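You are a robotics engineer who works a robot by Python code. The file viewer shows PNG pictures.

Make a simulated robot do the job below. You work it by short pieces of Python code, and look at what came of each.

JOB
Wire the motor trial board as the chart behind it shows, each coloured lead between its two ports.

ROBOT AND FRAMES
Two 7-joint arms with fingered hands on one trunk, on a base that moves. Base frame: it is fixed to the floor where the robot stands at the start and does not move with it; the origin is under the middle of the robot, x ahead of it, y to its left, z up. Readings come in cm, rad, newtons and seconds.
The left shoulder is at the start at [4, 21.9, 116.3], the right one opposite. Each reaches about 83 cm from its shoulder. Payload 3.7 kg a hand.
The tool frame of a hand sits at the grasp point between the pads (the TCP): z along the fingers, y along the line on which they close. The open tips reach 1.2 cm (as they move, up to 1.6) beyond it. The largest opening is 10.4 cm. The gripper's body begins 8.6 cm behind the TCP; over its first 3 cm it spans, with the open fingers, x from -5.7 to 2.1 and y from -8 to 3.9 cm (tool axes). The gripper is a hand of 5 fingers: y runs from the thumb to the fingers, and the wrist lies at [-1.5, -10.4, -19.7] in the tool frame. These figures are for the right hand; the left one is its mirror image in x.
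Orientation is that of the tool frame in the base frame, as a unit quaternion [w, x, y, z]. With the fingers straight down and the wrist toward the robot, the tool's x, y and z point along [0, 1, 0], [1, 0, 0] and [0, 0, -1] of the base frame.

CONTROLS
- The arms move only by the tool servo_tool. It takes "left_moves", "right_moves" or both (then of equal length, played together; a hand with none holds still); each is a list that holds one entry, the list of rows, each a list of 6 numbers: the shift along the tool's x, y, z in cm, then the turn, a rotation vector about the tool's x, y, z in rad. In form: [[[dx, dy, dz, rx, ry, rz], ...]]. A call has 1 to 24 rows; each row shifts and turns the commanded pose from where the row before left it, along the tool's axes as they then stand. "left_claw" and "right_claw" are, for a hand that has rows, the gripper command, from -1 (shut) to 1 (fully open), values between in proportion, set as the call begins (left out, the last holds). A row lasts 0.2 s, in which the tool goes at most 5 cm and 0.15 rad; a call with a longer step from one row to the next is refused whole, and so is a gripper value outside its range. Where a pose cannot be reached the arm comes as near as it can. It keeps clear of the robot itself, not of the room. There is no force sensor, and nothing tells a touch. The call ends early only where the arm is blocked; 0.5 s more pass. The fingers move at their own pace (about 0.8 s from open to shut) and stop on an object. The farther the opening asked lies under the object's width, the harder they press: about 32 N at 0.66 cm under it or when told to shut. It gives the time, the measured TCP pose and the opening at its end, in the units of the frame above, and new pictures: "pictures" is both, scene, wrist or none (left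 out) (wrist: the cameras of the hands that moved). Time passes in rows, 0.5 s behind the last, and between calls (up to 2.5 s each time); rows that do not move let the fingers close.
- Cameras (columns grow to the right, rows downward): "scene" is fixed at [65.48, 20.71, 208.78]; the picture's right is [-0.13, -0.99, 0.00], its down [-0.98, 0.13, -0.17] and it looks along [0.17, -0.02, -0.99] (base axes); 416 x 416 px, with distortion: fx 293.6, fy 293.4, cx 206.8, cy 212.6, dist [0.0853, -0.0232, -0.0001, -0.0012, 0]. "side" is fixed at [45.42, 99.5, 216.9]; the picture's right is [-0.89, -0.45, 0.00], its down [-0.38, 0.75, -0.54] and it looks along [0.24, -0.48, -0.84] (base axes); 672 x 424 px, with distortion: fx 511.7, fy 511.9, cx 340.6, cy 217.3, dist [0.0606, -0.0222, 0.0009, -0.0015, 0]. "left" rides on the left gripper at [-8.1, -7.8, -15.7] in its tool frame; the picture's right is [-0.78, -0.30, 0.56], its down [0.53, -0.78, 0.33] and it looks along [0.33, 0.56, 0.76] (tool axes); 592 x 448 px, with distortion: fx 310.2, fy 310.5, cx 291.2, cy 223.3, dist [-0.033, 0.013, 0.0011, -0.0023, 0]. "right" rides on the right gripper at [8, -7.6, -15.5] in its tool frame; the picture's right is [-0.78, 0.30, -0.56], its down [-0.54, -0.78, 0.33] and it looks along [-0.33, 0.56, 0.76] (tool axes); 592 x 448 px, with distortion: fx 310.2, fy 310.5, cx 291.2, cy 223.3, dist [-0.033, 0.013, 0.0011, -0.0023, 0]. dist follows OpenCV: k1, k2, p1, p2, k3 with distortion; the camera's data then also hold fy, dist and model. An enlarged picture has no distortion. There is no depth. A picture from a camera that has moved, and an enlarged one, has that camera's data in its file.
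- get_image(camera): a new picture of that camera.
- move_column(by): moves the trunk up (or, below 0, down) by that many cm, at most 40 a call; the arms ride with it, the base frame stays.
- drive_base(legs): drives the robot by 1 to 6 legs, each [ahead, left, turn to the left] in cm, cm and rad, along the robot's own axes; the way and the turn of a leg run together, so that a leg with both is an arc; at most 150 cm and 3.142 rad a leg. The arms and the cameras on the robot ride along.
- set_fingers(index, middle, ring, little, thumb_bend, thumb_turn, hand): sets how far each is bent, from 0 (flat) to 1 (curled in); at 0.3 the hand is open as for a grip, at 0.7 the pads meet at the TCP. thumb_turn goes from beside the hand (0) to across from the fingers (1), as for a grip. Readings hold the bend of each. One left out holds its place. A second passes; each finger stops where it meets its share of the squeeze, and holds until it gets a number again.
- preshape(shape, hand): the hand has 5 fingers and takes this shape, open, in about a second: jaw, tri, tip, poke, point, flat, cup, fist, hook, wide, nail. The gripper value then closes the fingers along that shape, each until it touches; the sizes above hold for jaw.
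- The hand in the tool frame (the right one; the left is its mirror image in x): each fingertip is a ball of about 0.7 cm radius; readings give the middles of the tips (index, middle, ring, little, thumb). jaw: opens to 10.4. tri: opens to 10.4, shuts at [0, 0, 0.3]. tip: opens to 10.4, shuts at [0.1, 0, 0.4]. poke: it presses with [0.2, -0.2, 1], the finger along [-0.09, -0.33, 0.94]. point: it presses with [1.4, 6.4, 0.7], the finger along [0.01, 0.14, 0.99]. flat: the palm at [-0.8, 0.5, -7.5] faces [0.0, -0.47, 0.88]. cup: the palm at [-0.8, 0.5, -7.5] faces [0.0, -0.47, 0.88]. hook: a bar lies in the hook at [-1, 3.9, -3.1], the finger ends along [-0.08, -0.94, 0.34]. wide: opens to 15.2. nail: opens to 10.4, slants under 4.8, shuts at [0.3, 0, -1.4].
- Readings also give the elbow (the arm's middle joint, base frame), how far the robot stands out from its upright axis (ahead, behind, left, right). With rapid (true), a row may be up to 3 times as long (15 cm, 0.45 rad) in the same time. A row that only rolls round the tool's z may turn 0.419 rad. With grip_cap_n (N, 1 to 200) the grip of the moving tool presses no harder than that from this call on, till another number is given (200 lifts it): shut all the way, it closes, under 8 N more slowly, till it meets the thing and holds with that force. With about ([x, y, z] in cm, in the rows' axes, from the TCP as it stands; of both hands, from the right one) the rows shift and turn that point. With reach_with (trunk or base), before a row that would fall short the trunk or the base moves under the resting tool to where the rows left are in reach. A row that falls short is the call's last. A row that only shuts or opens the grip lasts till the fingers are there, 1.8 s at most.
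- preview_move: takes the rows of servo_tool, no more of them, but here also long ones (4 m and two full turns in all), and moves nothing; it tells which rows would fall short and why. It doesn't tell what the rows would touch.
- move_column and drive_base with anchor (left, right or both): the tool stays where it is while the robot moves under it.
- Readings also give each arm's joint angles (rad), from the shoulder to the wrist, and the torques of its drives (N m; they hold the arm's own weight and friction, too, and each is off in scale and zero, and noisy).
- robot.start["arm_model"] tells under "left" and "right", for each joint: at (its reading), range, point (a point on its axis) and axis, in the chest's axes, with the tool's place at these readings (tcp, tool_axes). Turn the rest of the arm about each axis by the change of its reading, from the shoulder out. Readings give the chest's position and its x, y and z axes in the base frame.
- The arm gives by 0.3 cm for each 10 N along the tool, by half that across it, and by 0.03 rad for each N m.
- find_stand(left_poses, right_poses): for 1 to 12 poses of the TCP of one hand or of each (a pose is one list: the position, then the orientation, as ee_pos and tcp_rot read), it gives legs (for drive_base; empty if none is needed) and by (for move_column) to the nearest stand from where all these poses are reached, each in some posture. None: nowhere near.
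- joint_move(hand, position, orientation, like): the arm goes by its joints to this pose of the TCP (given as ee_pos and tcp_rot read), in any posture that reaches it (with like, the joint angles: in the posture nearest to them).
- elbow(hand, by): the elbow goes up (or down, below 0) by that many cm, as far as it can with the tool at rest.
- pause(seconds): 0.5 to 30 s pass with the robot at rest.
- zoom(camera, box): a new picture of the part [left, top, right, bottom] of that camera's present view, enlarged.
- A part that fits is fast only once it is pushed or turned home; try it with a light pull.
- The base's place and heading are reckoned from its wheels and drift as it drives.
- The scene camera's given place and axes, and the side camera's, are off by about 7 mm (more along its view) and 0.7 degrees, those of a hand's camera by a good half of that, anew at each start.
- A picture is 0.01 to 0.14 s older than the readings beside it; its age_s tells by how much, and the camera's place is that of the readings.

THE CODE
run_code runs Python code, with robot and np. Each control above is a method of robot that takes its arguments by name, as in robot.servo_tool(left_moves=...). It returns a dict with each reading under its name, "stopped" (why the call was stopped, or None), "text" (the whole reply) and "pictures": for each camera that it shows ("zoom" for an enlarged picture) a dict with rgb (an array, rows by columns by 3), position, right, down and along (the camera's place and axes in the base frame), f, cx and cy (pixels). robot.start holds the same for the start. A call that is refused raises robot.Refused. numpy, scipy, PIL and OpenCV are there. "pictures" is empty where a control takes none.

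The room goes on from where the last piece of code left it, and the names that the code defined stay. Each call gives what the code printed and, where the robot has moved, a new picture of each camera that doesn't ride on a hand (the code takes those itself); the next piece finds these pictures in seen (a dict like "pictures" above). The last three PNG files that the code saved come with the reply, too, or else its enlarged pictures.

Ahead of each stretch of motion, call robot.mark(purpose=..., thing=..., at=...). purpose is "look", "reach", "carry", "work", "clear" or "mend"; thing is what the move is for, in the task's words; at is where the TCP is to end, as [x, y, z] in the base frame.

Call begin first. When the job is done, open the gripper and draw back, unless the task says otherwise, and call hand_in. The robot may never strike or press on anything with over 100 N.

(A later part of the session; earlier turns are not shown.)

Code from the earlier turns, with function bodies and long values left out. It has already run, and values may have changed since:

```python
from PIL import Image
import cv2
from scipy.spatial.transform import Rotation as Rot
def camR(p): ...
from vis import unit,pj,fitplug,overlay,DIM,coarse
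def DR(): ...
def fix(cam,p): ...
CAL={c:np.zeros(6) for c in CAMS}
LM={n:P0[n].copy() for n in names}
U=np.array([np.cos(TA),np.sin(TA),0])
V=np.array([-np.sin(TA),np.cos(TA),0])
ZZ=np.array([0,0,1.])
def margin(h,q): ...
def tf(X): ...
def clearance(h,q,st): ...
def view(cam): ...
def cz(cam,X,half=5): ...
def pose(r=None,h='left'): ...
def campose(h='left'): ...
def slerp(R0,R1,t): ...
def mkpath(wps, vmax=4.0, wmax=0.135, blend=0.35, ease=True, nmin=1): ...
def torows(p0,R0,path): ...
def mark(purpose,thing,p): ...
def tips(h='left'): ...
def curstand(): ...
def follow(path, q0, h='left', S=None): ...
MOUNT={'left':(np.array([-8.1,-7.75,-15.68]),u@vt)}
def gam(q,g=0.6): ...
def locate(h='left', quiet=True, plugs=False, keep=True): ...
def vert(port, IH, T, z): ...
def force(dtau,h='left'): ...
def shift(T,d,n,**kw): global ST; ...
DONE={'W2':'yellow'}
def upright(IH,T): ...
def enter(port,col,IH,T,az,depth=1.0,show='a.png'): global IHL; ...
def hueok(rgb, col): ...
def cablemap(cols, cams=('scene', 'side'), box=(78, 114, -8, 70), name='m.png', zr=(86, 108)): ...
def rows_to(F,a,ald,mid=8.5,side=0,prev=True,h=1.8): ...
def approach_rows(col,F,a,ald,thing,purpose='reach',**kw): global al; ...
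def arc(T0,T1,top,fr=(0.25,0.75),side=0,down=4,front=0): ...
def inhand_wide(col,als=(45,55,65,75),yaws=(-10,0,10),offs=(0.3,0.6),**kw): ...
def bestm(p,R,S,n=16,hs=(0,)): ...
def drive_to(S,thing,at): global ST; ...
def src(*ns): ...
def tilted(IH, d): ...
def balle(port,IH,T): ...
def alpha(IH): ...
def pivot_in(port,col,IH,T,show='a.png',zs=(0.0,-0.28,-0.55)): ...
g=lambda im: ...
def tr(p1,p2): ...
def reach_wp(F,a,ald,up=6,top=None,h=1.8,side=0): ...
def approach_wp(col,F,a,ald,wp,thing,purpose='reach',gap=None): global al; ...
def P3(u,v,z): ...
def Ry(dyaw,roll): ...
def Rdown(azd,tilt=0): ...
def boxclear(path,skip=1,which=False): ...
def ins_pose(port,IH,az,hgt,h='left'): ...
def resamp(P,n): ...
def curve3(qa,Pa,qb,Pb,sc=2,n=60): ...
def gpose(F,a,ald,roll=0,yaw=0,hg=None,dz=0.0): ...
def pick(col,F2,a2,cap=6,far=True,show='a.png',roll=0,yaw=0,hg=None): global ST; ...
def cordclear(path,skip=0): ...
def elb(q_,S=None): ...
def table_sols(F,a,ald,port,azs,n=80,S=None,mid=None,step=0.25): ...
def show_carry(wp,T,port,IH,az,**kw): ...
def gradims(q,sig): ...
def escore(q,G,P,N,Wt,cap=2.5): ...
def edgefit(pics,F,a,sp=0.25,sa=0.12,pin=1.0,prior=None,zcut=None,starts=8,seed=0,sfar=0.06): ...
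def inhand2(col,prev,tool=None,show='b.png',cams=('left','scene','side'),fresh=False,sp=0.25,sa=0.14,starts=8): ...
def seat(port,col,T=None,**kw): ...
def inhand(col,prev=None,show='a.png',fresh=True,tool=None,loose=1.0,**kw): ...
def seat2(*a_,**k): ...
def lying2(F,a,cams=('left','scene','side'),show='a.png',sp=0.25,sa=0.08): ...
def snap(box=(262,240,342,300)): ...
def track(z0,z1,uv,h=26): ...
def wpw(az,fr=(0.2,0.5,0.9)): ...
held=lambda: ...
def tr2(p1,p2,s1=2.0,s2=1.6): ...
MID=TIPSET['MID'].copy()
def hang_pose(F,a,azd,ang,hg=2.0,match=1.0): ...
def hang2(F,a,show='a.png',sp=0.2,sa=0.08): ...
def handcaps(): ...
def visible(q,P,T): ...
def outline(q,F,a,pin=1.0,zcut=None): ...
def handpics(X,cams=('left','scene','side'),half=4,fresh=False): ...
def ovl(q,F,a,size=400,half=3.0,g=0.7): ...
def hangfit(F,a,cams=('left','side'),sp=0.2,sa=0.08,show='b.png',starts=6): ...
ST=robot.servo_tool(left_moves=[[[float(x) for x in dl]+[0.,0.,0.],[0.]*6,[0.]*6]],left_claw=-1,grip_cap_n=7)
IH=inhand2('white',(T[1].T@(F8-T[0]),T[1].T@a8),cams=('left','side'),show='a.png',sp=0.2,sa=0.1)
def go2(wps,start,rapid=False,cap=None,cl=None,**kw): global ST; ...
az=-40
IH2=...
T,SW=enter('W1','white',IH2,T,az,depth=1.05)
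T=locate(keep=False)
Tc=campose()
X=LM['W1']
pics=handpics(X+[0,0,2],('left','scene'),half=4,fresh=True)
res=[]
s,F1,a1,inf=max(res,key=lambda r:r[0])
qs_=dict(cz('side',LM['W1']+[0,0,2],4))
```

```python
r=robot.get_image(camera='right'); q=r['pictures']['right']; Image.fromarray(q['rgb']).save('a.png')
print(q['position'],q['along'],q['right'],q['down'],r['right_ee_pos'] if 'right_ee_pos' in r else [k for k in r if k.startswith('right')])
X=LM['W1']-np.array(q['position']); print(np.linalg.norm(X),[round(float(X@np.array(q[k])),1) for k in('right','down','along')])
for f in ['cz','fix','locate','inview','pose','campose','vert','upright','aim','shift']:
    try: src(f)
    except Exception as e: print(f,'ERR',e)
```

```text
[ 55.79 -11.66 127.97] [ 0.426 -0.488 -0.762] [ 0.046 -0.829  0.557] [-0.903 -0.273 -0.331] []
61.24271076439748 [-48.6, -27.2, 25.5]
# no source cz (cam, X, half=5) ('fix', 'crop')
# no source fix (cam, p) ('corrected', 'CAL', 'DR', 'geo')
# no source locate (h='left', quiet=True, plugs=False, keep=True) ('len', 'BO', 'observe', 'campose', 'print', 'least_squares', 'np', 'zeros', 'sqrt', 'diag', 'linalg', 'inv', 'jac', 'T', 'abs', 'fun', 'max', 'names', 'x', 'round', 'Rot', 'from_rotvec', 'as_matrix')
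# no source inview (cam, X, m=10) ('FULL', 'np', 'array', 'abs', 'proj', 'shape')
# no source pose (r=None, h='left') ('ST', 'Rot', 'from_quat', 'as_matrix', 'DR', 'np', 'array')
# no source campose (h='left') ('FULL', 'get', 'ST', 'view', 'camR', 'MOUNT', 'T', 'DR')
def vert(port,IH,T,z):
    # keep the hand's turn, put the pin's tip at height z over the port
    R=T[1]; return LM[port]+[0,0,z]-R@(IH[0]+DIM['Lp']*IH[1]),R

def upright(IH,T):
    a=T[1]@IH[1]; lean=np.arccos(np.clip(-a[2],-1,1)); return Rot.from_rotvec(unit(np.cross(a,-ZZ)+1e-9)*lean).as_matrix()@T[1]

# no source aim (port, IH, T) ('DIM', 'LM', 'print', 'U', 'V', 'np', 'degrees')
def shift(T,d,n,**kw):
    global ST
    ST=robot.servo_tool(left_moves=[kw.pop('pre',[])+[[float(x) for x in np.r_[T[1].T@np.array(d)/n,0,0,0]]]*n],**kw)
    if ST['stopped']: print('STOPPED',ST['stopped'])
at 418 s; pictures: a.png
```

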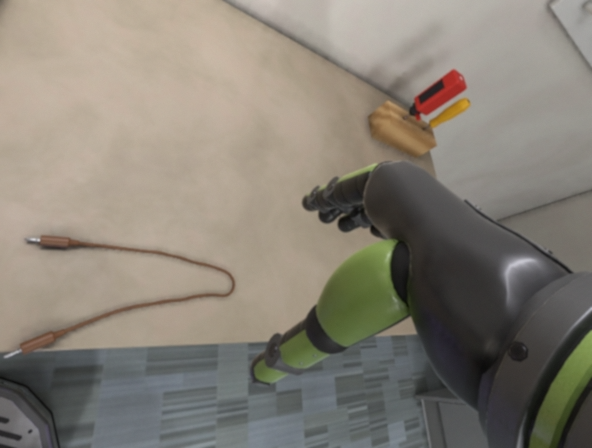

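```python
pr0,Rr0=pose(h='right'); qr0=np.array(ST['right_joint angles']); S=curstand(); print(tf(pr0),pr0[2],qr0,tf(np.r_[S[:2],0]))
CM=np.array([8,-7.6,-15.5]); CR=np.array([[-0.78,0.30,-0.56],[-0.54,-0.78,0.33],[-0.33,0.56,0.76]]).T; u_,_,vt=np.linalg.svd(CR); CR=u_@vt
def lookpose(C,X,pix,roll):
    d=unit(X-C); dt=CR@unit([(pix[0]-291)/310,(pix[1]-223)/310,1]); w=np.cross(Rr0@dt,d); R=Rot.from_rotvec(unit(w)*np.arccos(np.clip((Rr0@dt)@d,-1,1))).as_matrix()@Rr0
    R=Rot.from_rotvec(np.radians(roll)*d).as_matrix()@R; return C-R@CM,R
RH=np.array([[0.6,5.9,0.3],[-4.3,5.7,-1.9],[0,-6,0.2],[-5.8,3,-8],[-1.5,-10.4,-19.7],[8,-7.6,-15.5],[0,0,0]]); RHr=np.array([1,1,1,2,6,3,1])
out=[]; tgt=LM['TO']
for cu in (42,48,54,60):
  for cv in (-30,-22,-14):
    for czz in (104,110):
      for pix in ((200,110),(130,200),(330,80)):
        for roll in (-60,-30,0,30,60):
            C=P3(cu,cv,czz); p,R=lookpose(C,tgt,pix,roll); Xh=p+RH@R.T
            if (Xh[:,2]-RHr).min()<93: continue
            path=mkpath([(pr0,Rr0),(p,R)]); qs,e=follow(path[1::2]+[path[-1]],qr0,h='right')
            if e>0.02: continue
            mg=min(margin('right',x) for x in qs); ac=min(clearance('right',x,S) for x in qs)
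            if mg>0.1 and ac>5: out.append((len(path),round(mg,2),round(ac,1),cu,cv,czz,pix,roll,np.r_[tf(p),p[2]].round(0),round(float((Xh@V+RHr).max()),0)))
out.sort(key=lambda o:o[0]); print(len(out))
for o in out[:30]: print(o)
```

```text
[ 58.074 -28.64 ] 112.51 [ 1.232  0.791 -0.77   2.203  1.035 -1.913  1.044] [25.403  6.697]
111
(9, np.float64(0.16), np.float64(16.2), 42, -22, 110, (200, 110), 0, array([ 53., -16.,  96.]), -13.0)
(9, np.float64(0.16), np.float64(14.3), 48, -14, 110, (130, 200), 0, array([62., -9., 98.]), -7.0)
(9, np.float64(0.25), np.float64(12.6), 54, -14, 110, (130, 200), 0, array([67., -8., 97.]), -6.0)
(9, np.float64(0.31), np.float64(10.9), 60, -14, 110, (130, 200), 0, array([72., -7., 97.]), -5.0)
(10, np.float64(0.23), np.float64(16.4), 42, -30, 110, (200, 110), 0, array([ 53., -22.,  96.]), -19.0)
(10, np.float64(0.21), np.float64(16.4), 42, -30, 110, (130, 200), 0, array([ 55., -23.,  98.]), -21.0)
(10, np.float64(0.16), np.float64(16.0), 42, -22, 110, (200, 110), -30, array([ 57., -18.,  99.]), -14.0)
(10, np.float64(0.13), np.float64(16.1), 42, -22, 110, (130, 200), -30, array([ 59., -18., 102.]), -15.0)
(10, np.float64(0.13), np.float64(16.1), 42, -22, 110, (130, 200), 0, array([ 56., -17.,  98.]), -14.0)
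(10, np.float64(0.29), np.float64(15.2), 48, -30, 110, (200, 110), 0, array([ 58., -22.,  96.]), -18.0)
(10, np.float64(0.28), np.float64(14.3), 48, -30, 110, (130, 200), 0, array([ 60., -22.,  98.]), -20.0)
(10, np.float64(0.25), np.float64(15.6), 48, -22, 110, (200, 110), -30, array([ 62., -17.,  99.]), -13.0)
(10, np.float64(0.25), np.float64(15.5), 48, -22, 110, (200, 110), 0, array([ 58., -15.,  96.]), -12.0)
(10, np.float64(0.22), np.float64(15.9), 48, -22, 110, (130, 200), -30, array([ 64., -17., 102.]), -14.0)
(10, np.float64(0.22), np.float64(14.8), 48, -22, 110, (130, 200), 0, array([ 61., -16.,  98.]), -14.0)
(10, np.float64(0.2), np.float64(14.7), 48, -14, 110, (200, 110), -30, array([ 63., -11.,  99.]), -7.0)
(10, np.float64(0.16), np.float64(14.8), 48, -14, 110, (130, 200), -30, array([ 65., -10., 102.]), -8.0)
(10, np.float64(0.32), np.float64(13.7), 54, -30, 110, (200, 110), 0, array([ 63., -21.,  96.]), -17.0)
(10, np.float64(0.32), np.float64(12.4), 54, -30, 110, (130, 200), 0, array([ 65., -21.,  97.]), -20.0)
(10, np.float64(0.29), np.float64(13.4), 54, -22, 110, (130, 200), -30, array([ 69., -16., 101.]), -13.0)
(10, np.float64(0.3), np.float64(12.8), 54, -22, 110, (130, 200), 0, array([ 66., -15.,  97.]), -13.0)
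(10, np.float64(0.28), np.float64(12.8), 54, -14, 110, (200, 110), -30, array([ 68., -10.,  98.]), -5.0)
(10, np.float64(0.25), np.float64(13.4), 54, -14, 110, (130, 200), -30, array([ 70.,  -9., 101.]), -7.0)
(10, np.float64(0.35), np.float64(11.8), 60, -30, 110, (130, 200), 0, array([ 70., -20.,  97.]), -19.0)
(10, np.float64(0.33), np.float64(11.5), 60, -22, 110, (130, 200), 0, array([ 71., -14.,  97.]), -12.0)
(10, np.float64(0.32), np.float64(10.7), 60, -14, 110, (200, 110), -30, array([73., -9., 97.]), -4.0)
(10, np.float64(0.31), np.float64(11.3), 60, -14, 110, (130, 200), -30, array([ 75.,  -8., 100.]), -5.0)
(11, np.float64(0.22), np.float64(16.3), 42, -30, 110, (200, 110), -30, array([ 57., -25.,  99.]), -20.0)
(11, np.float64(0.2), np.float64(16.3), 42, -30, 110, (130, 200), -30, array([ 58., -24., 102.]), -22.0)
(11, np.float64(0.14), np.float64(15.3), 42, -14, 110, (330, 80), -30, array([ 55., -11.,  96.]), -5.0)
at 418 s; pictures: none, as the robot has not moved
```

```python
def rpix(p,R,X):
    c=(R@CR).T@(X-(p+R@CM)); return (np.array([291,223])+310*c[:2]/c[2]).round().astype(int).tolist()
for (cu,cv,czz,pix,roll) in ((48,-22,110,(200,110),-30),(48,-22,110,(170,140),-30),(48,-20,109,(180,130),-35),(46,-18,109,(180,130),-30)):
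    C=P3(cu,cv,czz); p,R=lookpose(C,tgt,pix,roll); Xh=p+RH@R.T; path=mkpath([(pr0,Rr0),(p,R)]); qs,e=follow(path,qr0,h='right')
    print(cu,cv,pix,roll,len(path),'mg %.2f'%min(margin('right',x) for x in qs),np.r_[tf(p),p[2]].round(0),'low %.0f left %.0f'%((Xh[:,2]-RHr).min(),(Xh@V+RHr).max()),{k:rpix(p,R,LM[k]) for k in('W3','W1','TO','FI','SE','ME','CB')})
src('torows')
```

```text
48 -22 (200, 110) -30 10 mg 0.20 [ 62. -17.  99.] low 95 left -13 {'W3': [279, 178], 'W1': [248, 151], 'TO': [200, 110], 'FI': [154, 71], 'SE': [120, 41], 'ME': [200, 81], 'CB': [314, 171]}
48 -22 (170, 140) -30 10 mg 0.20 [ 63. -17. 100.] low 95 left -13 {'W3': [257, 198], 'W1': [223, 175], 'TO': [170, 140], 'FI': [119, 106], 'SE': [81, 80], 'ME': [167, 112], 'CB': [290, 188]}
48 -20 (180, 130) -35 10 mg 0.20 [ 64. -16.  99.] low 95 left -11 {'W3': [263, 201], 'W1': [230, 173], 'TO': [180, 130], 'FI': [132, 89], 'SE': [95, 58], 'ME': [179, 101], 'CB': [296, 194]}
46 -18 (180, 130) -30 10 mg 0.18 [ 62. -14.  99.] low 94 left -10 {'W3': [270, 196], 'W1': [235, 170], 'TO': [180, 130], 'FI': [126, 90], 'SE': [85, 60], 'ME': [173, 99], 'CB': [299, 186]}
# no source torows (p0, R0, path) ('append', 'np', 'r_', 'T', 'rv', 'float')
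at 418 s; pictures: none, as the robot has not moved
```

```python
C=P3(48,-20,109); p,R=lookpose(C,tgt,(180,130),-35); path=mkpath([(pr0,Rr0),(p,R)]); rows=torows(pr0,Rr0,path)
r=robot.preview_move(right_moves=[rows]); print(r['text'][:200])
mark('look','pin of the white plug over SWITCH 1',p)
tl0=pose()[0]; ST=robot.servo_tool(right_moves=[rows],pictures='wrist'); print(ST['stopped'],pose(h='right')[0]-p,pose()[0]-tl0,tips(),curstand())
q=ST['pictures']['right']; Image.fromarray(q['rgb']).save('a.png')
x,y=rpix(*pose(h='right'),LM['W1']+[0,0,2]); z=robot.zoom(camera='right',box=[x-48,y-36,x+48,y+36]); Image.fromarray(z['pictures']['zoom']['rgb']).save('b.png')
```

```text
every row is in reach
right fingertips at the last pose, as now bent (base frame): [[68.0, -4.4, 102.4], [69.3, -5.5, 102.1], [70.4, -6.8, 102.1], [70.7, -8.9, 103.3], [60.9, -11.1, 95.9]]
None [-0.261  0.132  0.092] [-0.119 -0.14   0.28 ] (array([-0.04,  1.14,  0.44]), array([-0.11, -0.95,  0.28])) (np.float64(24.44118441759793), np.float64(9.704922853718235), np.float64(-0.30543652020791184), np.float64(122.52))
at 421 s; pictures: scene, side, a.png, b.png
```

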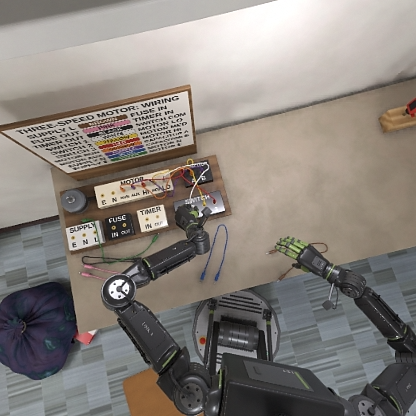

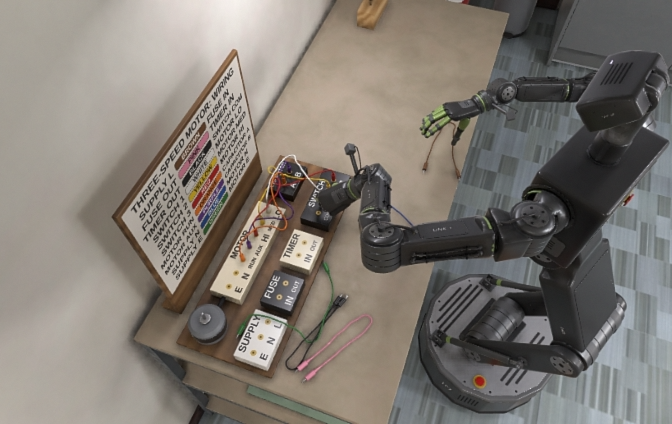

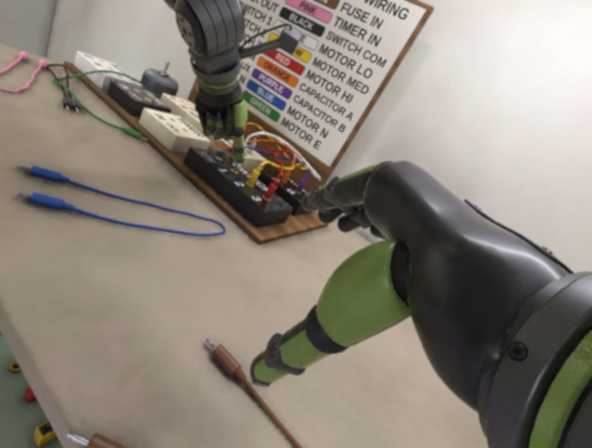

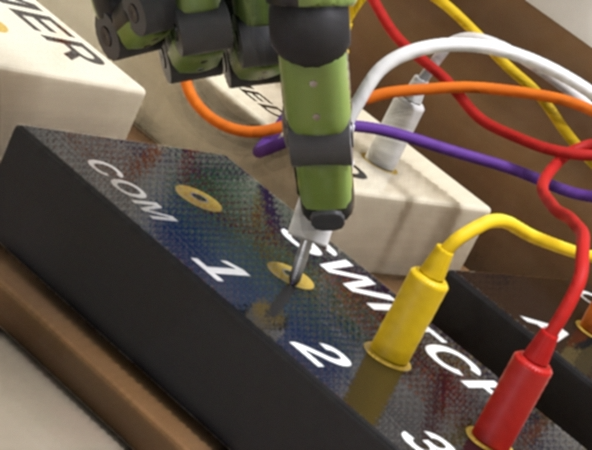

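```python
print(CAL,DR,MOUNT.keys() if hasattr(MOUNT,'keys') else MOUNT)
import dis
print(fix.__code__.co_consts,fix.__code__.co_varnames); dis.dis(fix)
view('right'); q=cz('right',LM['W1']+[0,0,1.5],7); print({k:(v if k!='rgb' else v.shape) for k,v in q.items()})
im=q['rgb'].copy()
for k in LM:
    uv=pj(q,LM[k][None])[0]
    if 0<uv[0]<im.shape[1] and 0<uv[1]<im.shape[0]: cv2.drawMarker(im,tuple(int(round(x)) for x in uv),(255,0,255),cv2.MARKER_CROSS,9,1)
Image.fromarray(im).resize((1184,900)).save('a.png')
```

```text
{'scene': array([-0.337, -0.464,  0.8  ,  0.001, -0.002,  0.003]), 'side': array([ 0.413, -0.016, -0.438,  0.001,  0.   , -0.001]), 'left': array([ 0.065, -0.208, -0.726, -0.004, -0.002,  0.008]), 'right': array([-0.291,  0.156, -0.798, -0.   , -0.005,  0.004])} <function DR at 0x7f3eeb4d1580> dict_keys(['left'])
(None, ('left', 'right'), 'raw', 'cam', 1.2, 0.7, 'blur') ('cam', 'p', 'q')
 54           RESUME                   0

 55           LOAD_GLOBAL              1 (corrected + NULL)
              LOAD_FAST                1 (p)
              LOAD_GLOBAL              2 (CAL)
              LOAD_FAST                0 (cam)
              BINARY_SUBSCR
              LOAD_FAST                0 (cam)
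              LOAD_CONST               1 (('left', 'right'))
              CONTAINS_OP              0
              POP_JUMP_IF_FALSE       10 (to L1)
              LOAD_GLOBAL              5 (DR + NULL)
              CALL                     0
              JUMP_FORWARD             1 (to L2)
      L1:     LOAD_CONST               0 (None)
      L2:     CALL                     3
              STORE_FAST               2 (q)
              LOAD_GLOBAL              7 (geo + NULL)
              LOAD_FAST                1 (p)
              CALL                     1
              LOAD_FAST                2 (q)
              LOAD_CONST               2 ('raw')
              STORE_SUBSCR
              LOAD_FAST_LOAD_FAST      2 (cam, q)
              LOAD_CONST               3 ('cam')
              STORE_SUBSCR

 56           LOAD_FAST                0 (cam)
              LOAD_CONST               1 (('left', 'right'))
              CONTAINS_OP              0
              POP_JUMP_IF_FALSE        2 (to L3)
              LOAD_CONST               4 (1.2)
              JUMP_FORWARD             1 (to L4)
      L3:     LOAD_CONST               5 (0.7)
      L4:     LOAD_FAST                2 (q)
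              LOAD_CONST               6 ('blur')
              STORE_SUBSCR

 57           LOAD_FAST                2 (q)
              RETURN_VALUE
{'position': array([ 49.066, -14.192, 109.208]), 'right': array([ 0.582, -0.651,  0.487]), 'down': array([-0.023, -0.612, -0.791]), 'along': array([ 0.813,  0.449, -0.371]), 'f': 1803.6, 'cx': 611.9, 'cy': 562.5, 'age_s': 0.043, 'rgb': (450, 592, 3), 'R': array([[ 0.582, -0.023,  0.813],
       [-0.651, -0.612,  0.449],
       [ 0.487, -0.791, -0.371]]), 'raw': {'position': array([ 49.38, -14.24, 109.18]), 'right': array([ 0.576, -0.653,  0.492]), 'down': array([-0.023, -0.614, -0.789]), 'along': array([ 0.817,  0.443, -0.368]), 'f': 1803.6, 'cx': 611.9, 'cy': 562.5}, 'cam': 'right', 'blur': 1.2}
at 421 s; pictures: a.png
```

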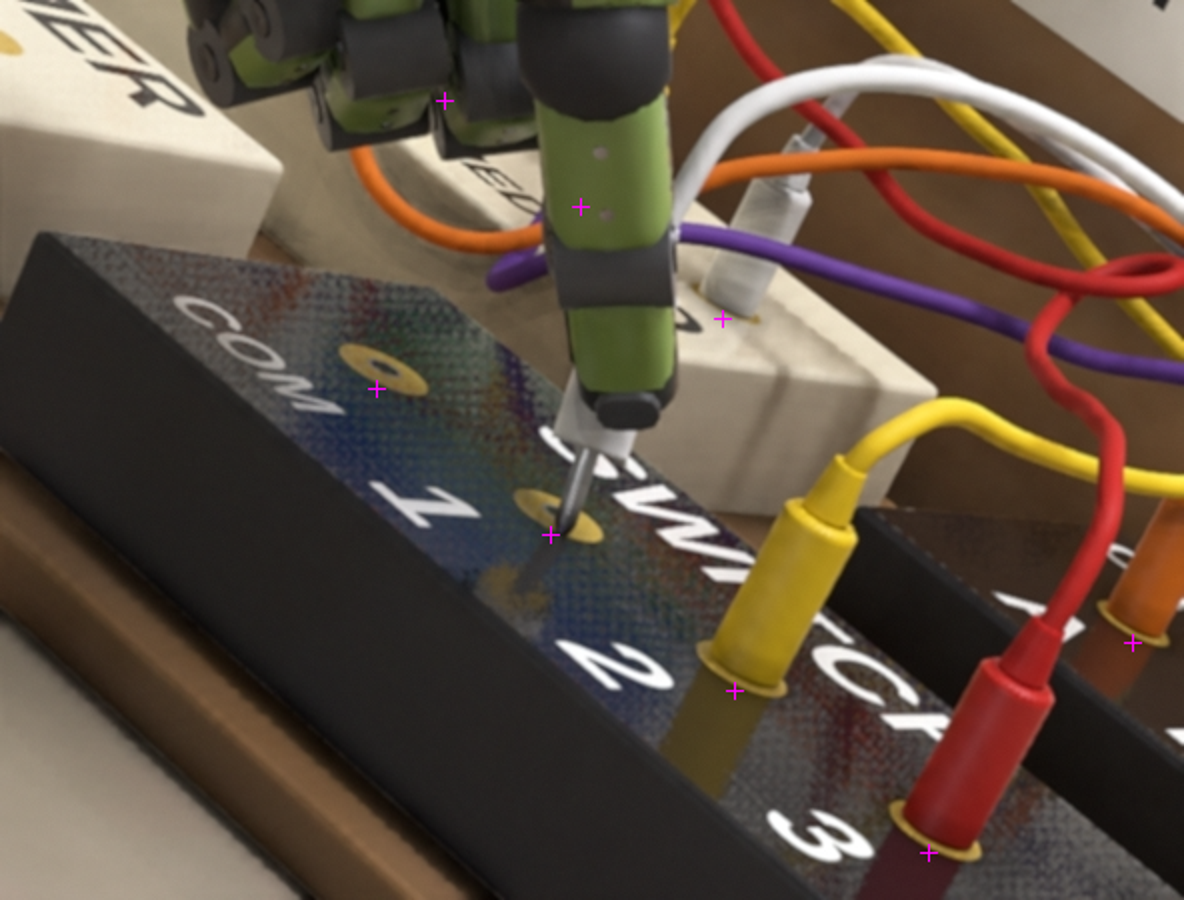

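```python
if 'cz0' not in globals(): cz0=cz; handpics0=handpics
RC=np.zeros(3)
def cz(cam,X,half=5):
    q=cz0(cam,X,half)
    if cam=='right': q=dict(q); q['position']=q['position']+RC
    return q
def ringoff(q,X,rng=0.6,r0=0.3,r1=0.77):
    k=3; im=cv2.resize(q['rgb'],None,fx=k,fy=k,interpolation=cv2.INTER_CUBIC).astype(np.float32); R_,G_,B_=im[...,0]+1,im[...,1],im[...,2]
    s=np.clip((0.76-B_/R_)/0.22,0,1)*np.clip((G_/R_-0.66)/0.08,0,1)*np.clip((R_-80)/50,0,1)
    ppc=q['f']/((X-q['position'])@camR(q)[:,2]); t=np.linspace(0,2*np.pi,60); circ=lambda r:(pj(q,X+r*np.c_[np.cos(t),np.sin(t),0*t])+0.5)*k-0.5
    c=circ(r1+0.3); m=int(rng*ppc*k); lo=np.floor(c.min(0)).astype(int)-4; hi=np.ceil(c.max(0)).astype(int)+4
    if (lo-m<0).any() or hi[0]+m>s.shape[1] or hi[1]+m>s.shape[0]: return None
    Tm=np.zeros((hi[1]-lo[1],hi[0]-lo[0]),np.float32)
    for r,v in((r1+0.3,-1),(r1,1),(r0,-0.5)): cv2.fillPoly(Tm,[((circ(r)-lo)*16).round().astype(np.int32)],v,cv2.LINE_8,4)
    M=cv2.matchTemplate(s[lo[1]-m:hi[1]+m,lo[0]-m:hi[0]+m],Tm,cv2.TM_CCORR)/(Tm>0).sum(); M=cv2.GaussianBlur(M,(0,0),1); j,i=np.unravel_index(M.argmax(),M.shape)
    return np.array([i-m,j-m])/k/ppc,float(M.max())
def rcal(port,quiet=False):
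    global RC
    view('right'); X=LM[port]; q=cz('right',X+[0,0,1],7); ds=[]
    for k in LM:
        if k in DONE or np.linalg.norm(LM[k]-X)>6: continue
        o=ringoff(q,LM[k])
        if o and o[1]>0.3: ds.append((k,o[0],o[1]))
    if not ds: print('rcal: no ring'); return
    w=np.array([d[2]**3 for d in ds]); d=(np.array([d[1] for d in ds])*w[:,None]).sum(0)/w.sum(); dd=unit(X-q['position']); e1=unit(np.cross(q['down'],dd)); e2=np.cross(dd,e1)
    RC=RC-d[0]*e1-d[1]*e2
    if not quiet: print('rcal',[(k,o.round(2).tolist(),round(s,2)) for k,o,s in ds],RC.round(2))
rcal('W1'); rcal('W1')
def handpics(X,cams=('left','scene','side','right'),half=4,fresh=False): return handpics0(X,cams,half,fresh)
def truepics(X,T,cams=('left','scene','right')):
    Tc=campose(); pics=handpics(X,cams)
    for q in pics:
        q['hand']=T
        if not q['far']:
            Rr=T[1]@Tc[1].T; q['position']=T[0]+Rr@(q['position']-Tc[0])
            for k in('right','down','along'): q[k]=Rr@q[k]
            q['R']=np.c_[q['right'],q['down'],q['along']]
    return pics
T=locate(keep=False); X=LM['W1']; pics=truepics(X+[0,0,2],T); res=[]
for lu,lv in ((0,-8),(-5,-15),(-5,-22)):
    a0=unit(-ZZ+np.tan(np.radians(lu))*U+np.tan(np.radians(lv))*V); F0=X-0.29*U-0.53*V-1.42*a0
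    F1,a1,inf=edgefit(pics,F0,a0,sp=0.3,sa=0.15,starts=6,sfar=0.05); tp=F1+1.42*a1-X
    print(inf['sc'],inf['T'].round(2),'tip u %.2f v %.2f z %.2f lean u %.1f v %.1f'%(tp@U,tp@V,tp[2],np.degrees(a1@U),np.degrees(a1@V))); res.append((inf['sc'].sum(),F1,a1,inf))
s,F1,a1,inf=max(res,key=lambda r:r[0]); print(tips(),T[1].T@(F1-T[0]),T[1].T@a1)
Image.fromarray(np.hstack([overlay(gam(q,0.8),F1+inf['T']*q['far'],a1,size=500,half=3,pts=[X]) for q in pics])).save('a.png')
```

```text
rcal [('WC', [0.13, -0.3], 0.81), ('W1', [0.14, -0.31], 0.63)] [-0.07 -0.08 -0.31]
rcal [('WC', [-0.01, 0.0], 0.82), ('W1', [0.01, 0.0], 0.64)] [-0.07 -0.09 -0.31]
[29.9 43.5 26.8] [0.01 0.02 0.  ] tip u 0.31 v 0.08 z -0.16 lean u 8.4 v -3.2
[45.2 50.6 22.5] [ 0.04 -0.02 -0.03] tip u -0.12 v -0.16 z -0.11 lean u -1.1 v -9.6
[42.  48.7 20.6] [ 0.04 -0.01  0.  ] tip u -0.14 v -0.17 z -0.14 lean u -1.3 v -9.4
(array([-0.04,  1.14,  0.44]), array([-0.11, -0.95,  0.28])) [0.617 0.149 1.748] [ 0.47 -0.07  0.88]
at 421 s; pictures: a.png
```

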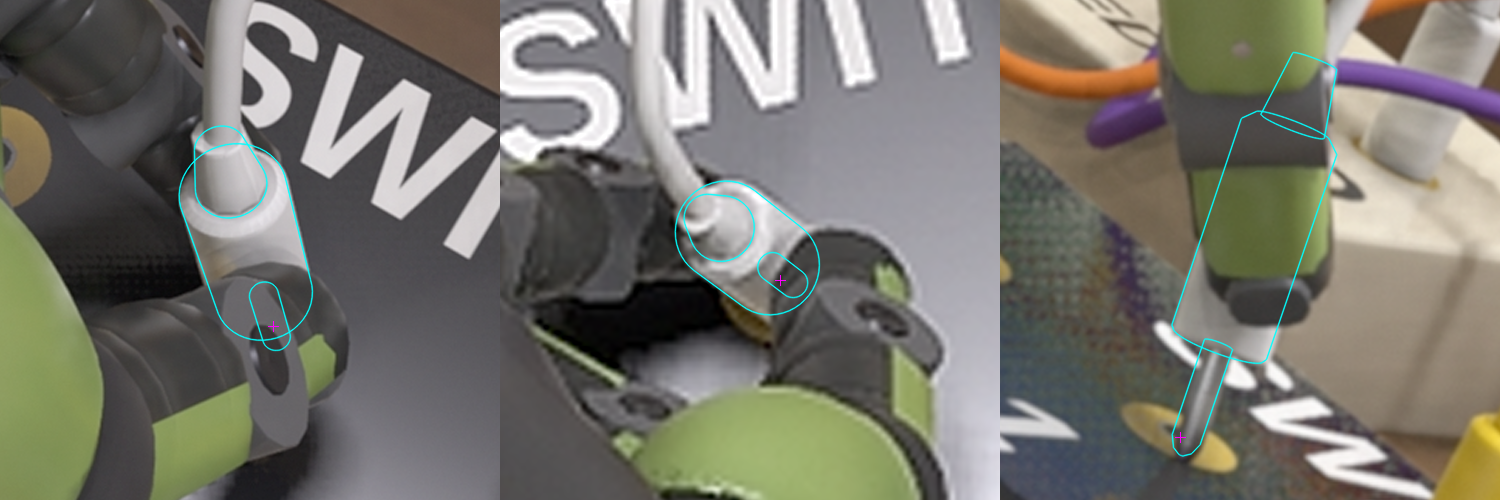

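```python
F1,a1,inf=edgefit(pics,F1+[0,0,0.1],a1,sp=0.3,sa=0.15,starts=6,sfar=0.05,prior=lambda F,a:[((F+1.42*a)[2]-X[2])/0.02]); tp=F1+1.42*a1-X
print(inf['sc'],inf['T'].round(2),'tip u %.2f v %.2f z %.2f lean u %.1f v %.1f'%(tp@U,tp@V,tp[2],np.degrees(a1@U),np.degrees(a1@V)))
IH=(T[1].T@(F1-T[0]),T[1].T@a1); print(IH)
az=0; T1=ins_pose('W1',IH,az,1.2); wp=[(T[0]+[0,0,1.0],T[1]),T1]
assert show_carry(wp,T,'W1',IH,az,vmax=1.0,wmax=0.13) or 1
print(boxclear([ins_pose('W1',IH,az,-1.42)],1,True),cordclear([ins_pose('W1',IH,az,-1.42)]))
```

```text
[45.7 51.5 21.2] [ 0.05 -0.04 -0.09] tip u -0.07 v -0.10 z -0.02 lean u 0.0 v -8.8
(array([0.567, 0.187, 1.664]), array([ 0.466, -0.045,  0.884]))
0 8 e 0.00 [ 1.35  0.57 -1.6   1.37  0.78 -1.93  2.91] mg 0.07 ac 13.1 (1.18, 4, (11, 11)) {'yellow': 1.6, 'red': 4.4, 'purple': 7.3, 'orange': 10.6} every row is in reach
(-0.01, 0, (11, 11)) {'yellow': 1.0, 'red': 3.3, 'purple': 8.5, 'orange': 11.7}
at 421 s; pictures: scene, side
```

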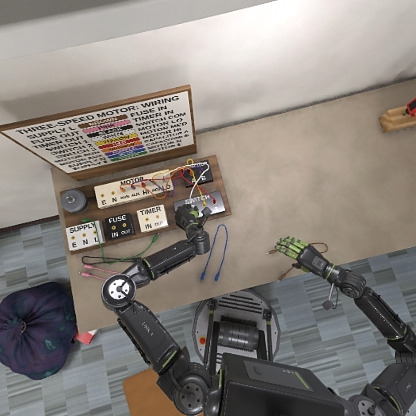

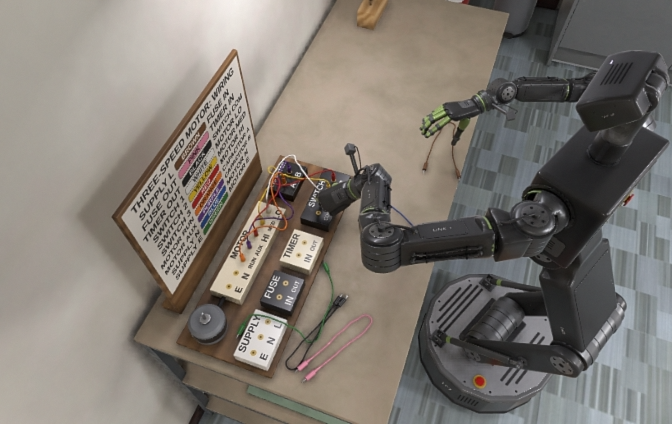

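```python
s,F1,a1,inf=max(res,key=lambda r:r[0]); Sh=F1-2.76*a1; tp=X-0.29*U-0.5*V; a1=unit(tp-Sh); F1=tp-1.42*a1; print(np.linalg.norm(tp-Sh),np.degrees(a1@U),np.degrees(a1@V))
IH=(T[1].T@(F1-T[0]),T[1].T@a1); print(IH)
IHm=(IH[0]+np.array([0.1,0.1,0]),unit(IH[1]+[0.03,0.06,0]))   # part of the lean will spring back
az=-8; T1=ins_pose('W1',IHm,az,1.2); wp=[(T[0]+[0,0,1.1],T[1]),T1]
assert show_carry(wp,T,'W1',IHm,az,vmax=1.0,wmax=0.13)
print(boxclear([ins_pose('W1',IHm,az,-1.42)],1,True),cordclear([ins_pose('W1',IHm,az,-1.42)]))
mark('mend','white lead into SWITCH 1',T1[0]); go2(wp,T,vmax=1.0,wmax=0.13)
T=locate(keep=False); rcal('W1'); F0,a0=T[0]+T[1]@IHm[0],T[1]@IHm[1]; pics=truepics(F0-a0,T,('left','scene','side','right'))
F1,a1,inf=edgefit(pics,F0,a0,sp=0.3,sa=0.15,starts=10,sfar=0.04); tp=F1+1.42*a1-X
print(inf['sc'],inf['T'].round(2),'tip u %.2f v %.2f z %.2f lean u %.1f v %.1f'%(tp@U,tp@V,tp[2],np.degrees(a1@U),np.degrees(a1@V)),T[1].T@(F1-T[0]),T[1].T@a1)
ims=[overlay(gam(q,0.8),F1+inf['T']*q['far'],a1,size=560,half=3,pts=[X]) for q in pics]; Image.fromarray(np.vstack([np.hstack(ims[:2]),np.hstack(ims[2:])])).save('a.png')
```

```text
4.14691090520673 -3.4360238829510923 -14.42650973028195
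(array([ 0.529, -0.098,  1.723]), array([ 0.444, -0.161,  0.881]))
-8 7 e 0.00 [ 1.37  0.61 -1.66  1.47  0.72 -1.9   2.84] mg 0.11 ac 13.5 (1.38, 3, (11, 11)) {'yellow': 1.9, 'red': 4.7, 'purple': 7.3, 'orange': 10.6} every row is in reach
(0.42, 0, (11, 11)) {'yellow': 1.4, 'red': 3.7, 'purple': 8.2, 'orange': 11.5}
go2 7 rows; off [-0.    0.21 -0.38] gap 0.38 clock 423.2 q [ 1.52  0.59 -1.9   1.48  0.9  -1.8   2.94] (array([-0.17,  0.93,  0.4 ]), array([-0.21, -1.15,  0.35]))
rcal [('WC', [0.04, -0.05], 0.84), ('W1', [0.04, -0.06], 0.85)] [-0.09 -0.09 -0.38]
[40.1 36.8  6.2 38.1] [ 0.01 -0.01 -0.  ] tip u 0.03 v -0.09 z 0.51 lean u -0.9 v -0.7 [ 0.601 -0.077  1.931] [ 0.471 -0.123  0.874]
at 426 s; pictures: scene, side, a.png
```

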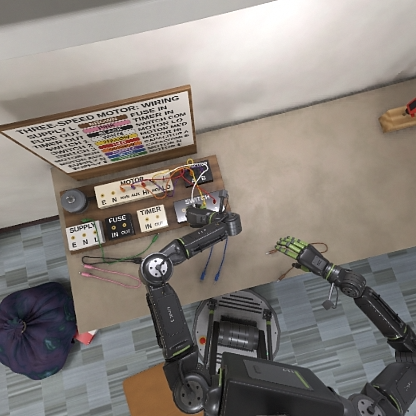

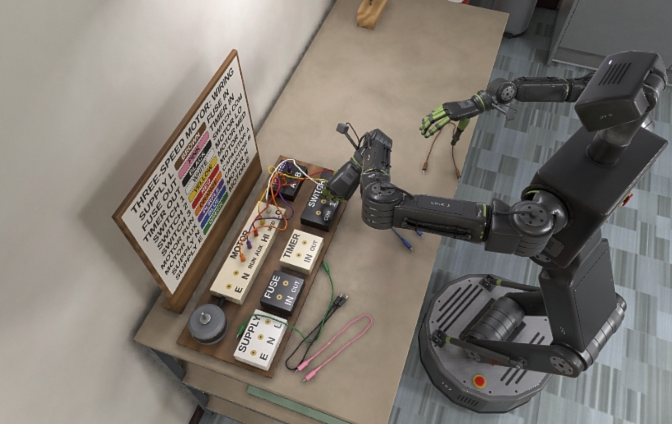

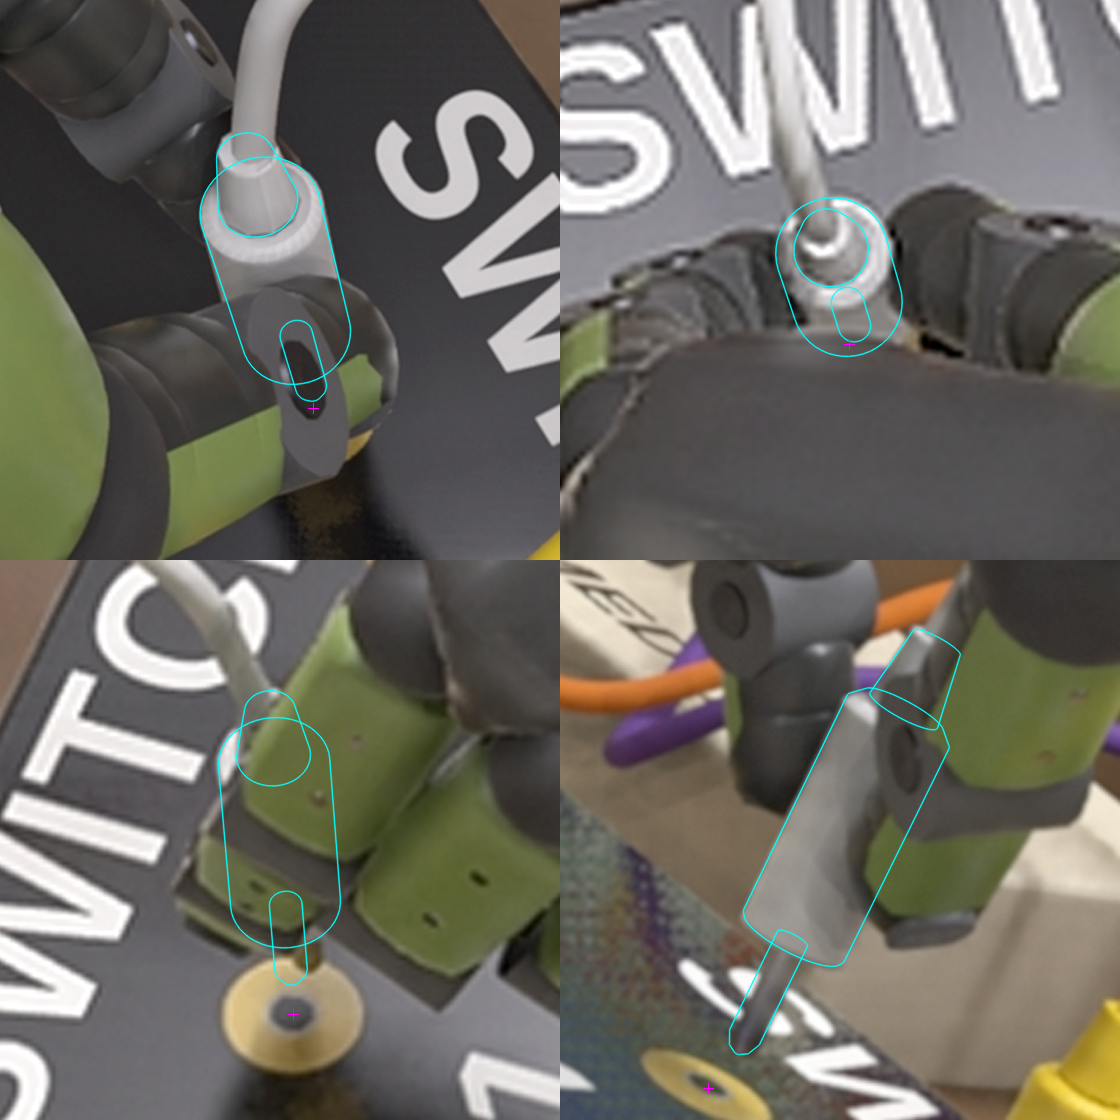

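```python
def fourview(port,IH,T=None,sp=0.2,sa=0.08,cams=('left','scene','side','right'),starts=6,show='a.png',zcut=None,prior=None):
    T=T or locate(keep=False); rcal(port,True); X=LM[port]; F0,a0=T[0]+T[1]@IH[0],T[1]@IH[1]; pics=truepics(F0-a0,T,cams)
    F1,a1,inf=edgefit(pics,F0,a0,sp=sp,sa=sa,starts=starts,sfar=0.03,zcut=zcut,prior=prior); tp=F1+inf['T']+1.42*a1-X
    print(inf['sc'],inf['T'].round(2),'tip u %.2f v %.2f z %.2f lean u %.1f v %.1f'%(tp@U,tp@V,tp[2],np.degrees(a1@U),np.degrees(a1@V)),(T[1].T@(F1-T[0])).round(2),(T[1].T@a1).round(2))
    ims=[overlay(gam(q,0.8),F1+inf['T']*q['far'],a1,size=560,half=3,pts=[X]) for q in pics]
    if show: Image.fromarray(np.vstack([np.hstack(ims[:2]),np.hstack(ims[2:])]) if len(ims)==4 else np.hstack(ims)).save(show)
    return T,(T[1].T@(F1+inf['T']-T[0]),T[1].T@a1),pics
Sh=F1-2.76*a1; tp=X-0.13*U-0.22*V+[0,0,0.58]; a1=unit(tp-Sh); F1=tp-1.42*a1; IH=(T[1].T@(F1-T[0]),T[1].T@a1)
mark('work','white lead into SWITCH 1',ins_pose('W1',IH,az,-1.42)[0]); shift(T,0.13*U+0.22*V+[0,0,-0.3],2)
T,IH3,pics=fourview('W1',IH)
```

```text
[47.  29.4 10.2 35.7] [-0.02 -0.01 -0.02] tip u 0.50 v 0.39 z 0.34 lean u 1.3 v 7.5 [0.45 0.08 1.98] [0.46 0.02 0.89]
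at 427 s; pictures: scene, side, a.png
```

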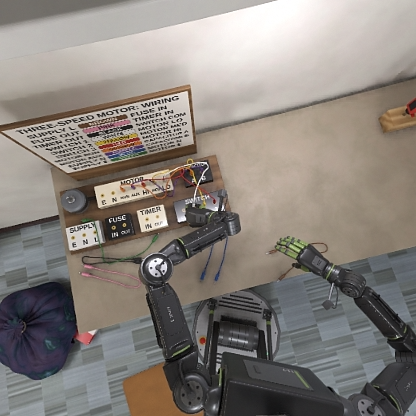

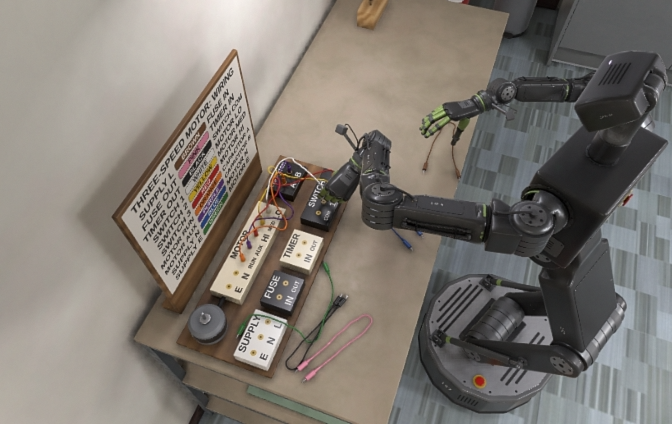

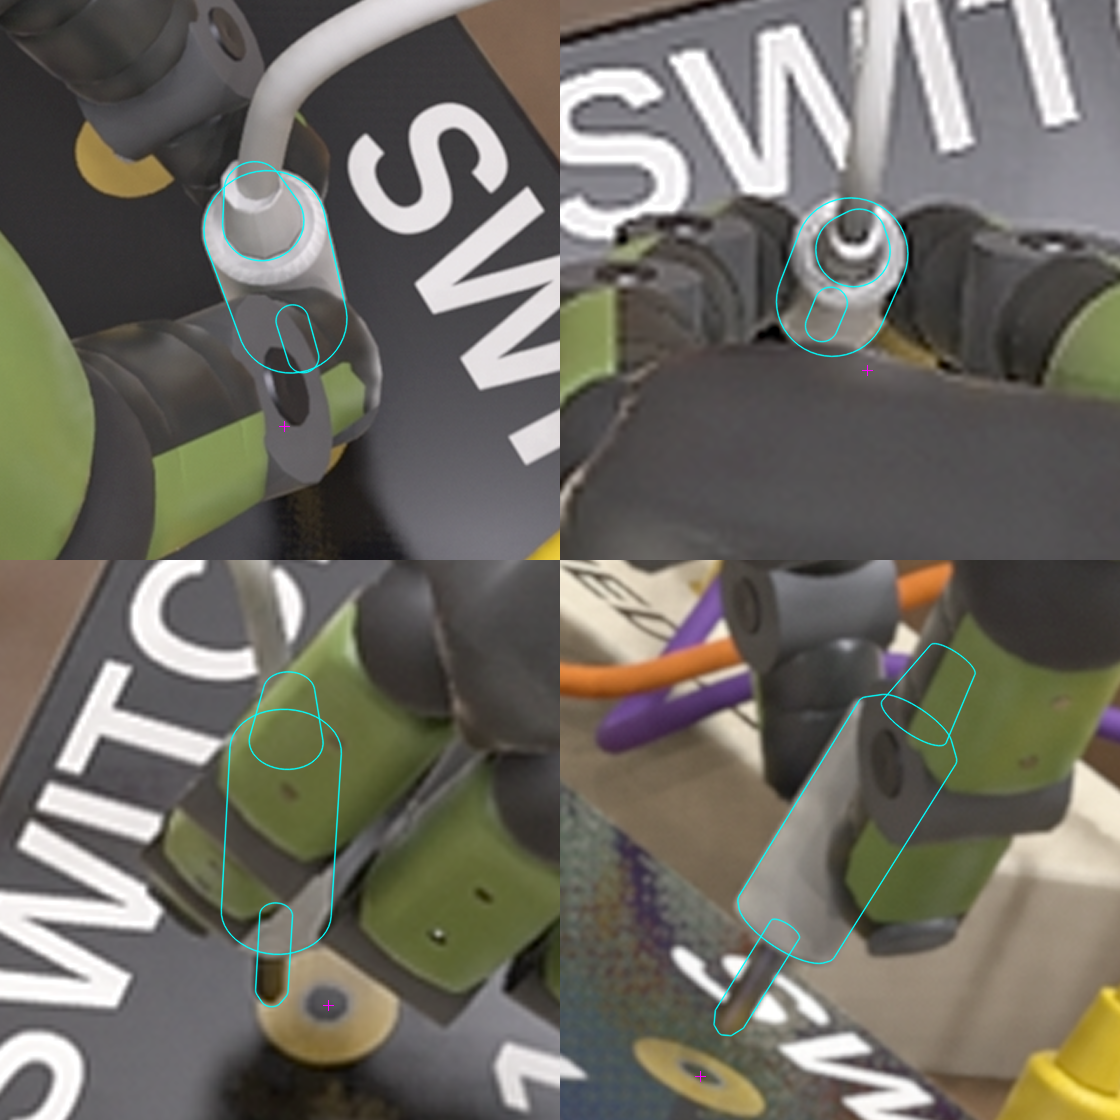

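```python
print(ST['clock'],tips(),ST['left_bend'],ST['left_finger_gap'])
T,IH4,pics=fourview('W1',IH3,show='a.png')
print(ST['clock'],tips(),ST['left_bend'],ST['left_finger_gap'])
q=cz('scene',P3(99,14,92),14); q2=cz('right',P3(98,14,95),14)
Image.fromarray(np.hstack([cv2.resize(q['rgb'],(700,700),interpolation=cv2.INTER_CUBIC),cv2.resize(q2['rgb'],(921,700),interpolation=cv2.INTER_CUBIC)])).save('b.png')
```

```text
426.2 (array([-0.54,  0.87,  0.51]), array([ 0.11, -0.95,  0.26])) [0.68, 1.0, 1.0, 1.0, 0.68, 1.0] 0.38
[48.3 31.8 22.9 39.2] [-0.   -0.01  0.  ] tip u 0.55 v 0.40 z 0.33 lean u 1.8 v 6.8 [0.37 0.04 1.9 ] [0.45 0.01 0.89]
426.2 (array([-0.54,  0.87,  0.51]), array([ 0.11, -0.95,  0.26])) [0.68, 1.0, 1.0, 1.0, 0.68, 1.0] 0.38
at 427 s; pictures: a.png, b.png
```

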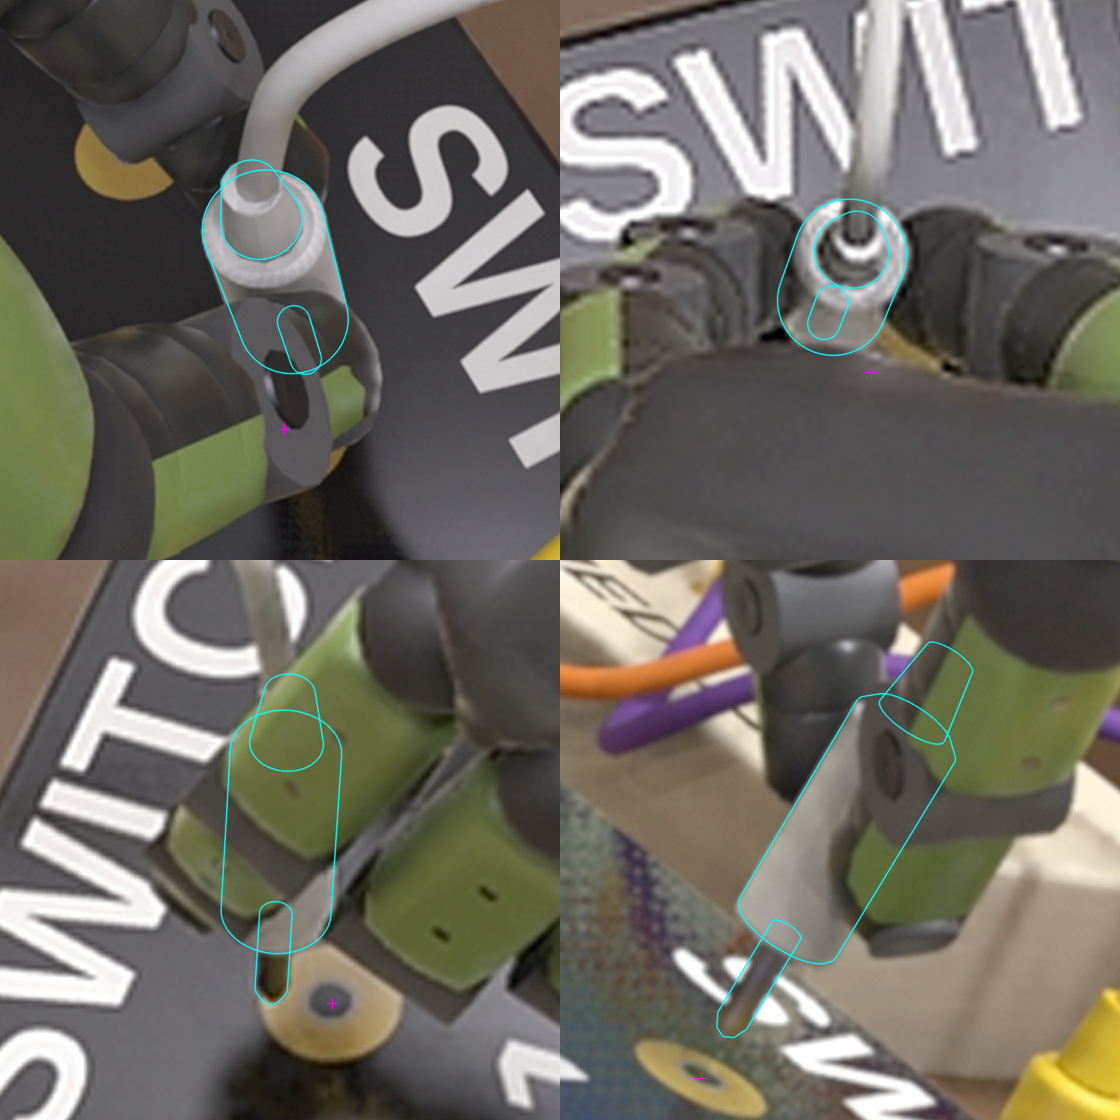

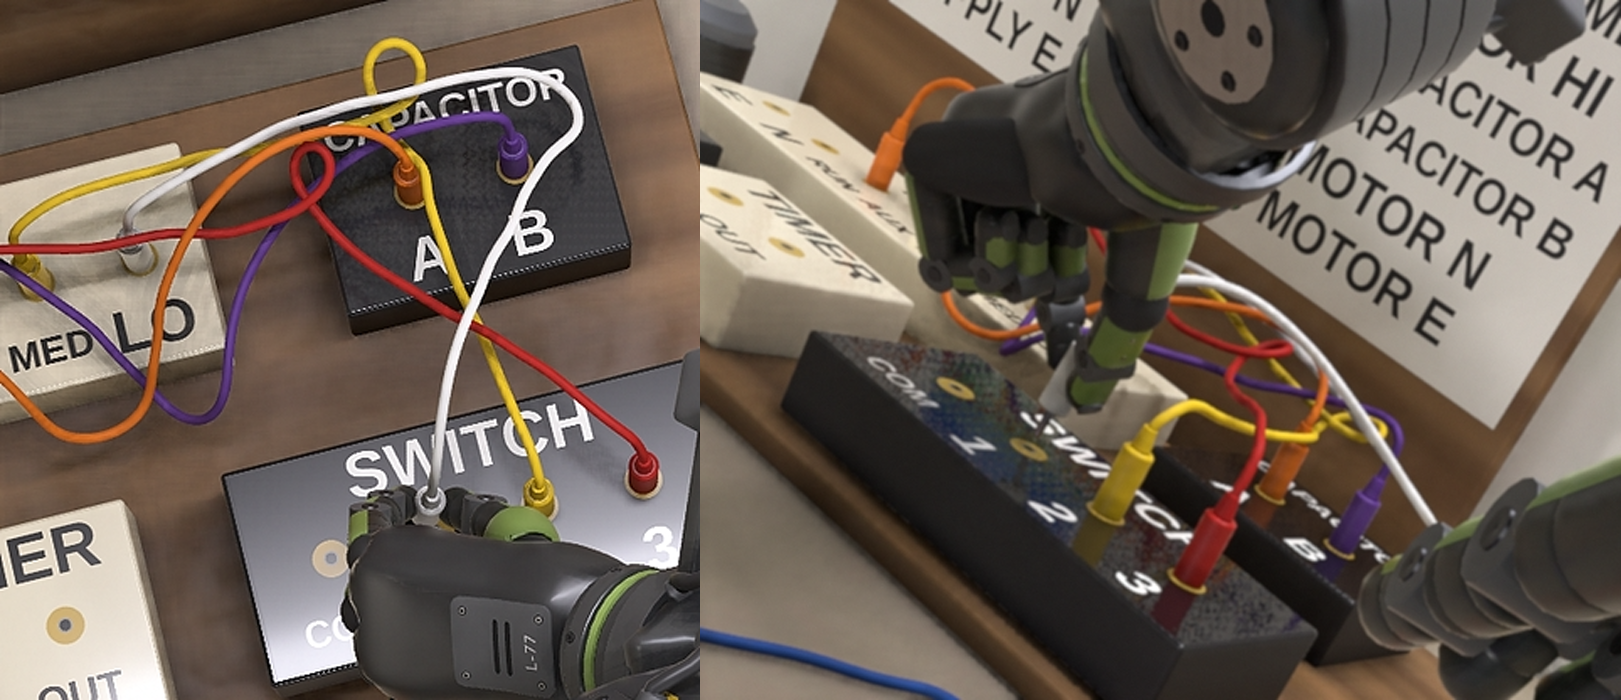

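```python
IH=((IH3[0]+IH4[0])/2,unit(IH3[1]+IH4[1])); Ru=slerp(T[1],upright(IH,T),0.7)
go2([vert('W1',IH,(None,Ru),0.35)],T,vmax=0.3,wmax=0.04,ease=False)
ST=robot.pause(seconds=0.5); print(tips())
T,IH5,pics=fourview('W1',IH)
```

```text
go2 3 rows; off [-0.05  0.23  0.14] gap 0.44 clock 428.0 q [ 1.52  0.65 -1.87  1.52  0.92 -1.74  2.96] (array([-0.54,  0.87,  0.51]), array([-0.53, -1.19,  0.3 ]))
(array([-0.54,  0.87,  0.51]), array([-0.59, -1.2 ,  0.28]))
[39.2 36.6  7.  37.3] [0.03 0.01 0.01] tip u 0.29 v -0.26 z 0.51 lean u 2.1 v -2.2 [ 0.19 -0.03  1.98] [ 0.42 -0.05  0.91]
at 429 s; pictures: scene, side, a.png
```

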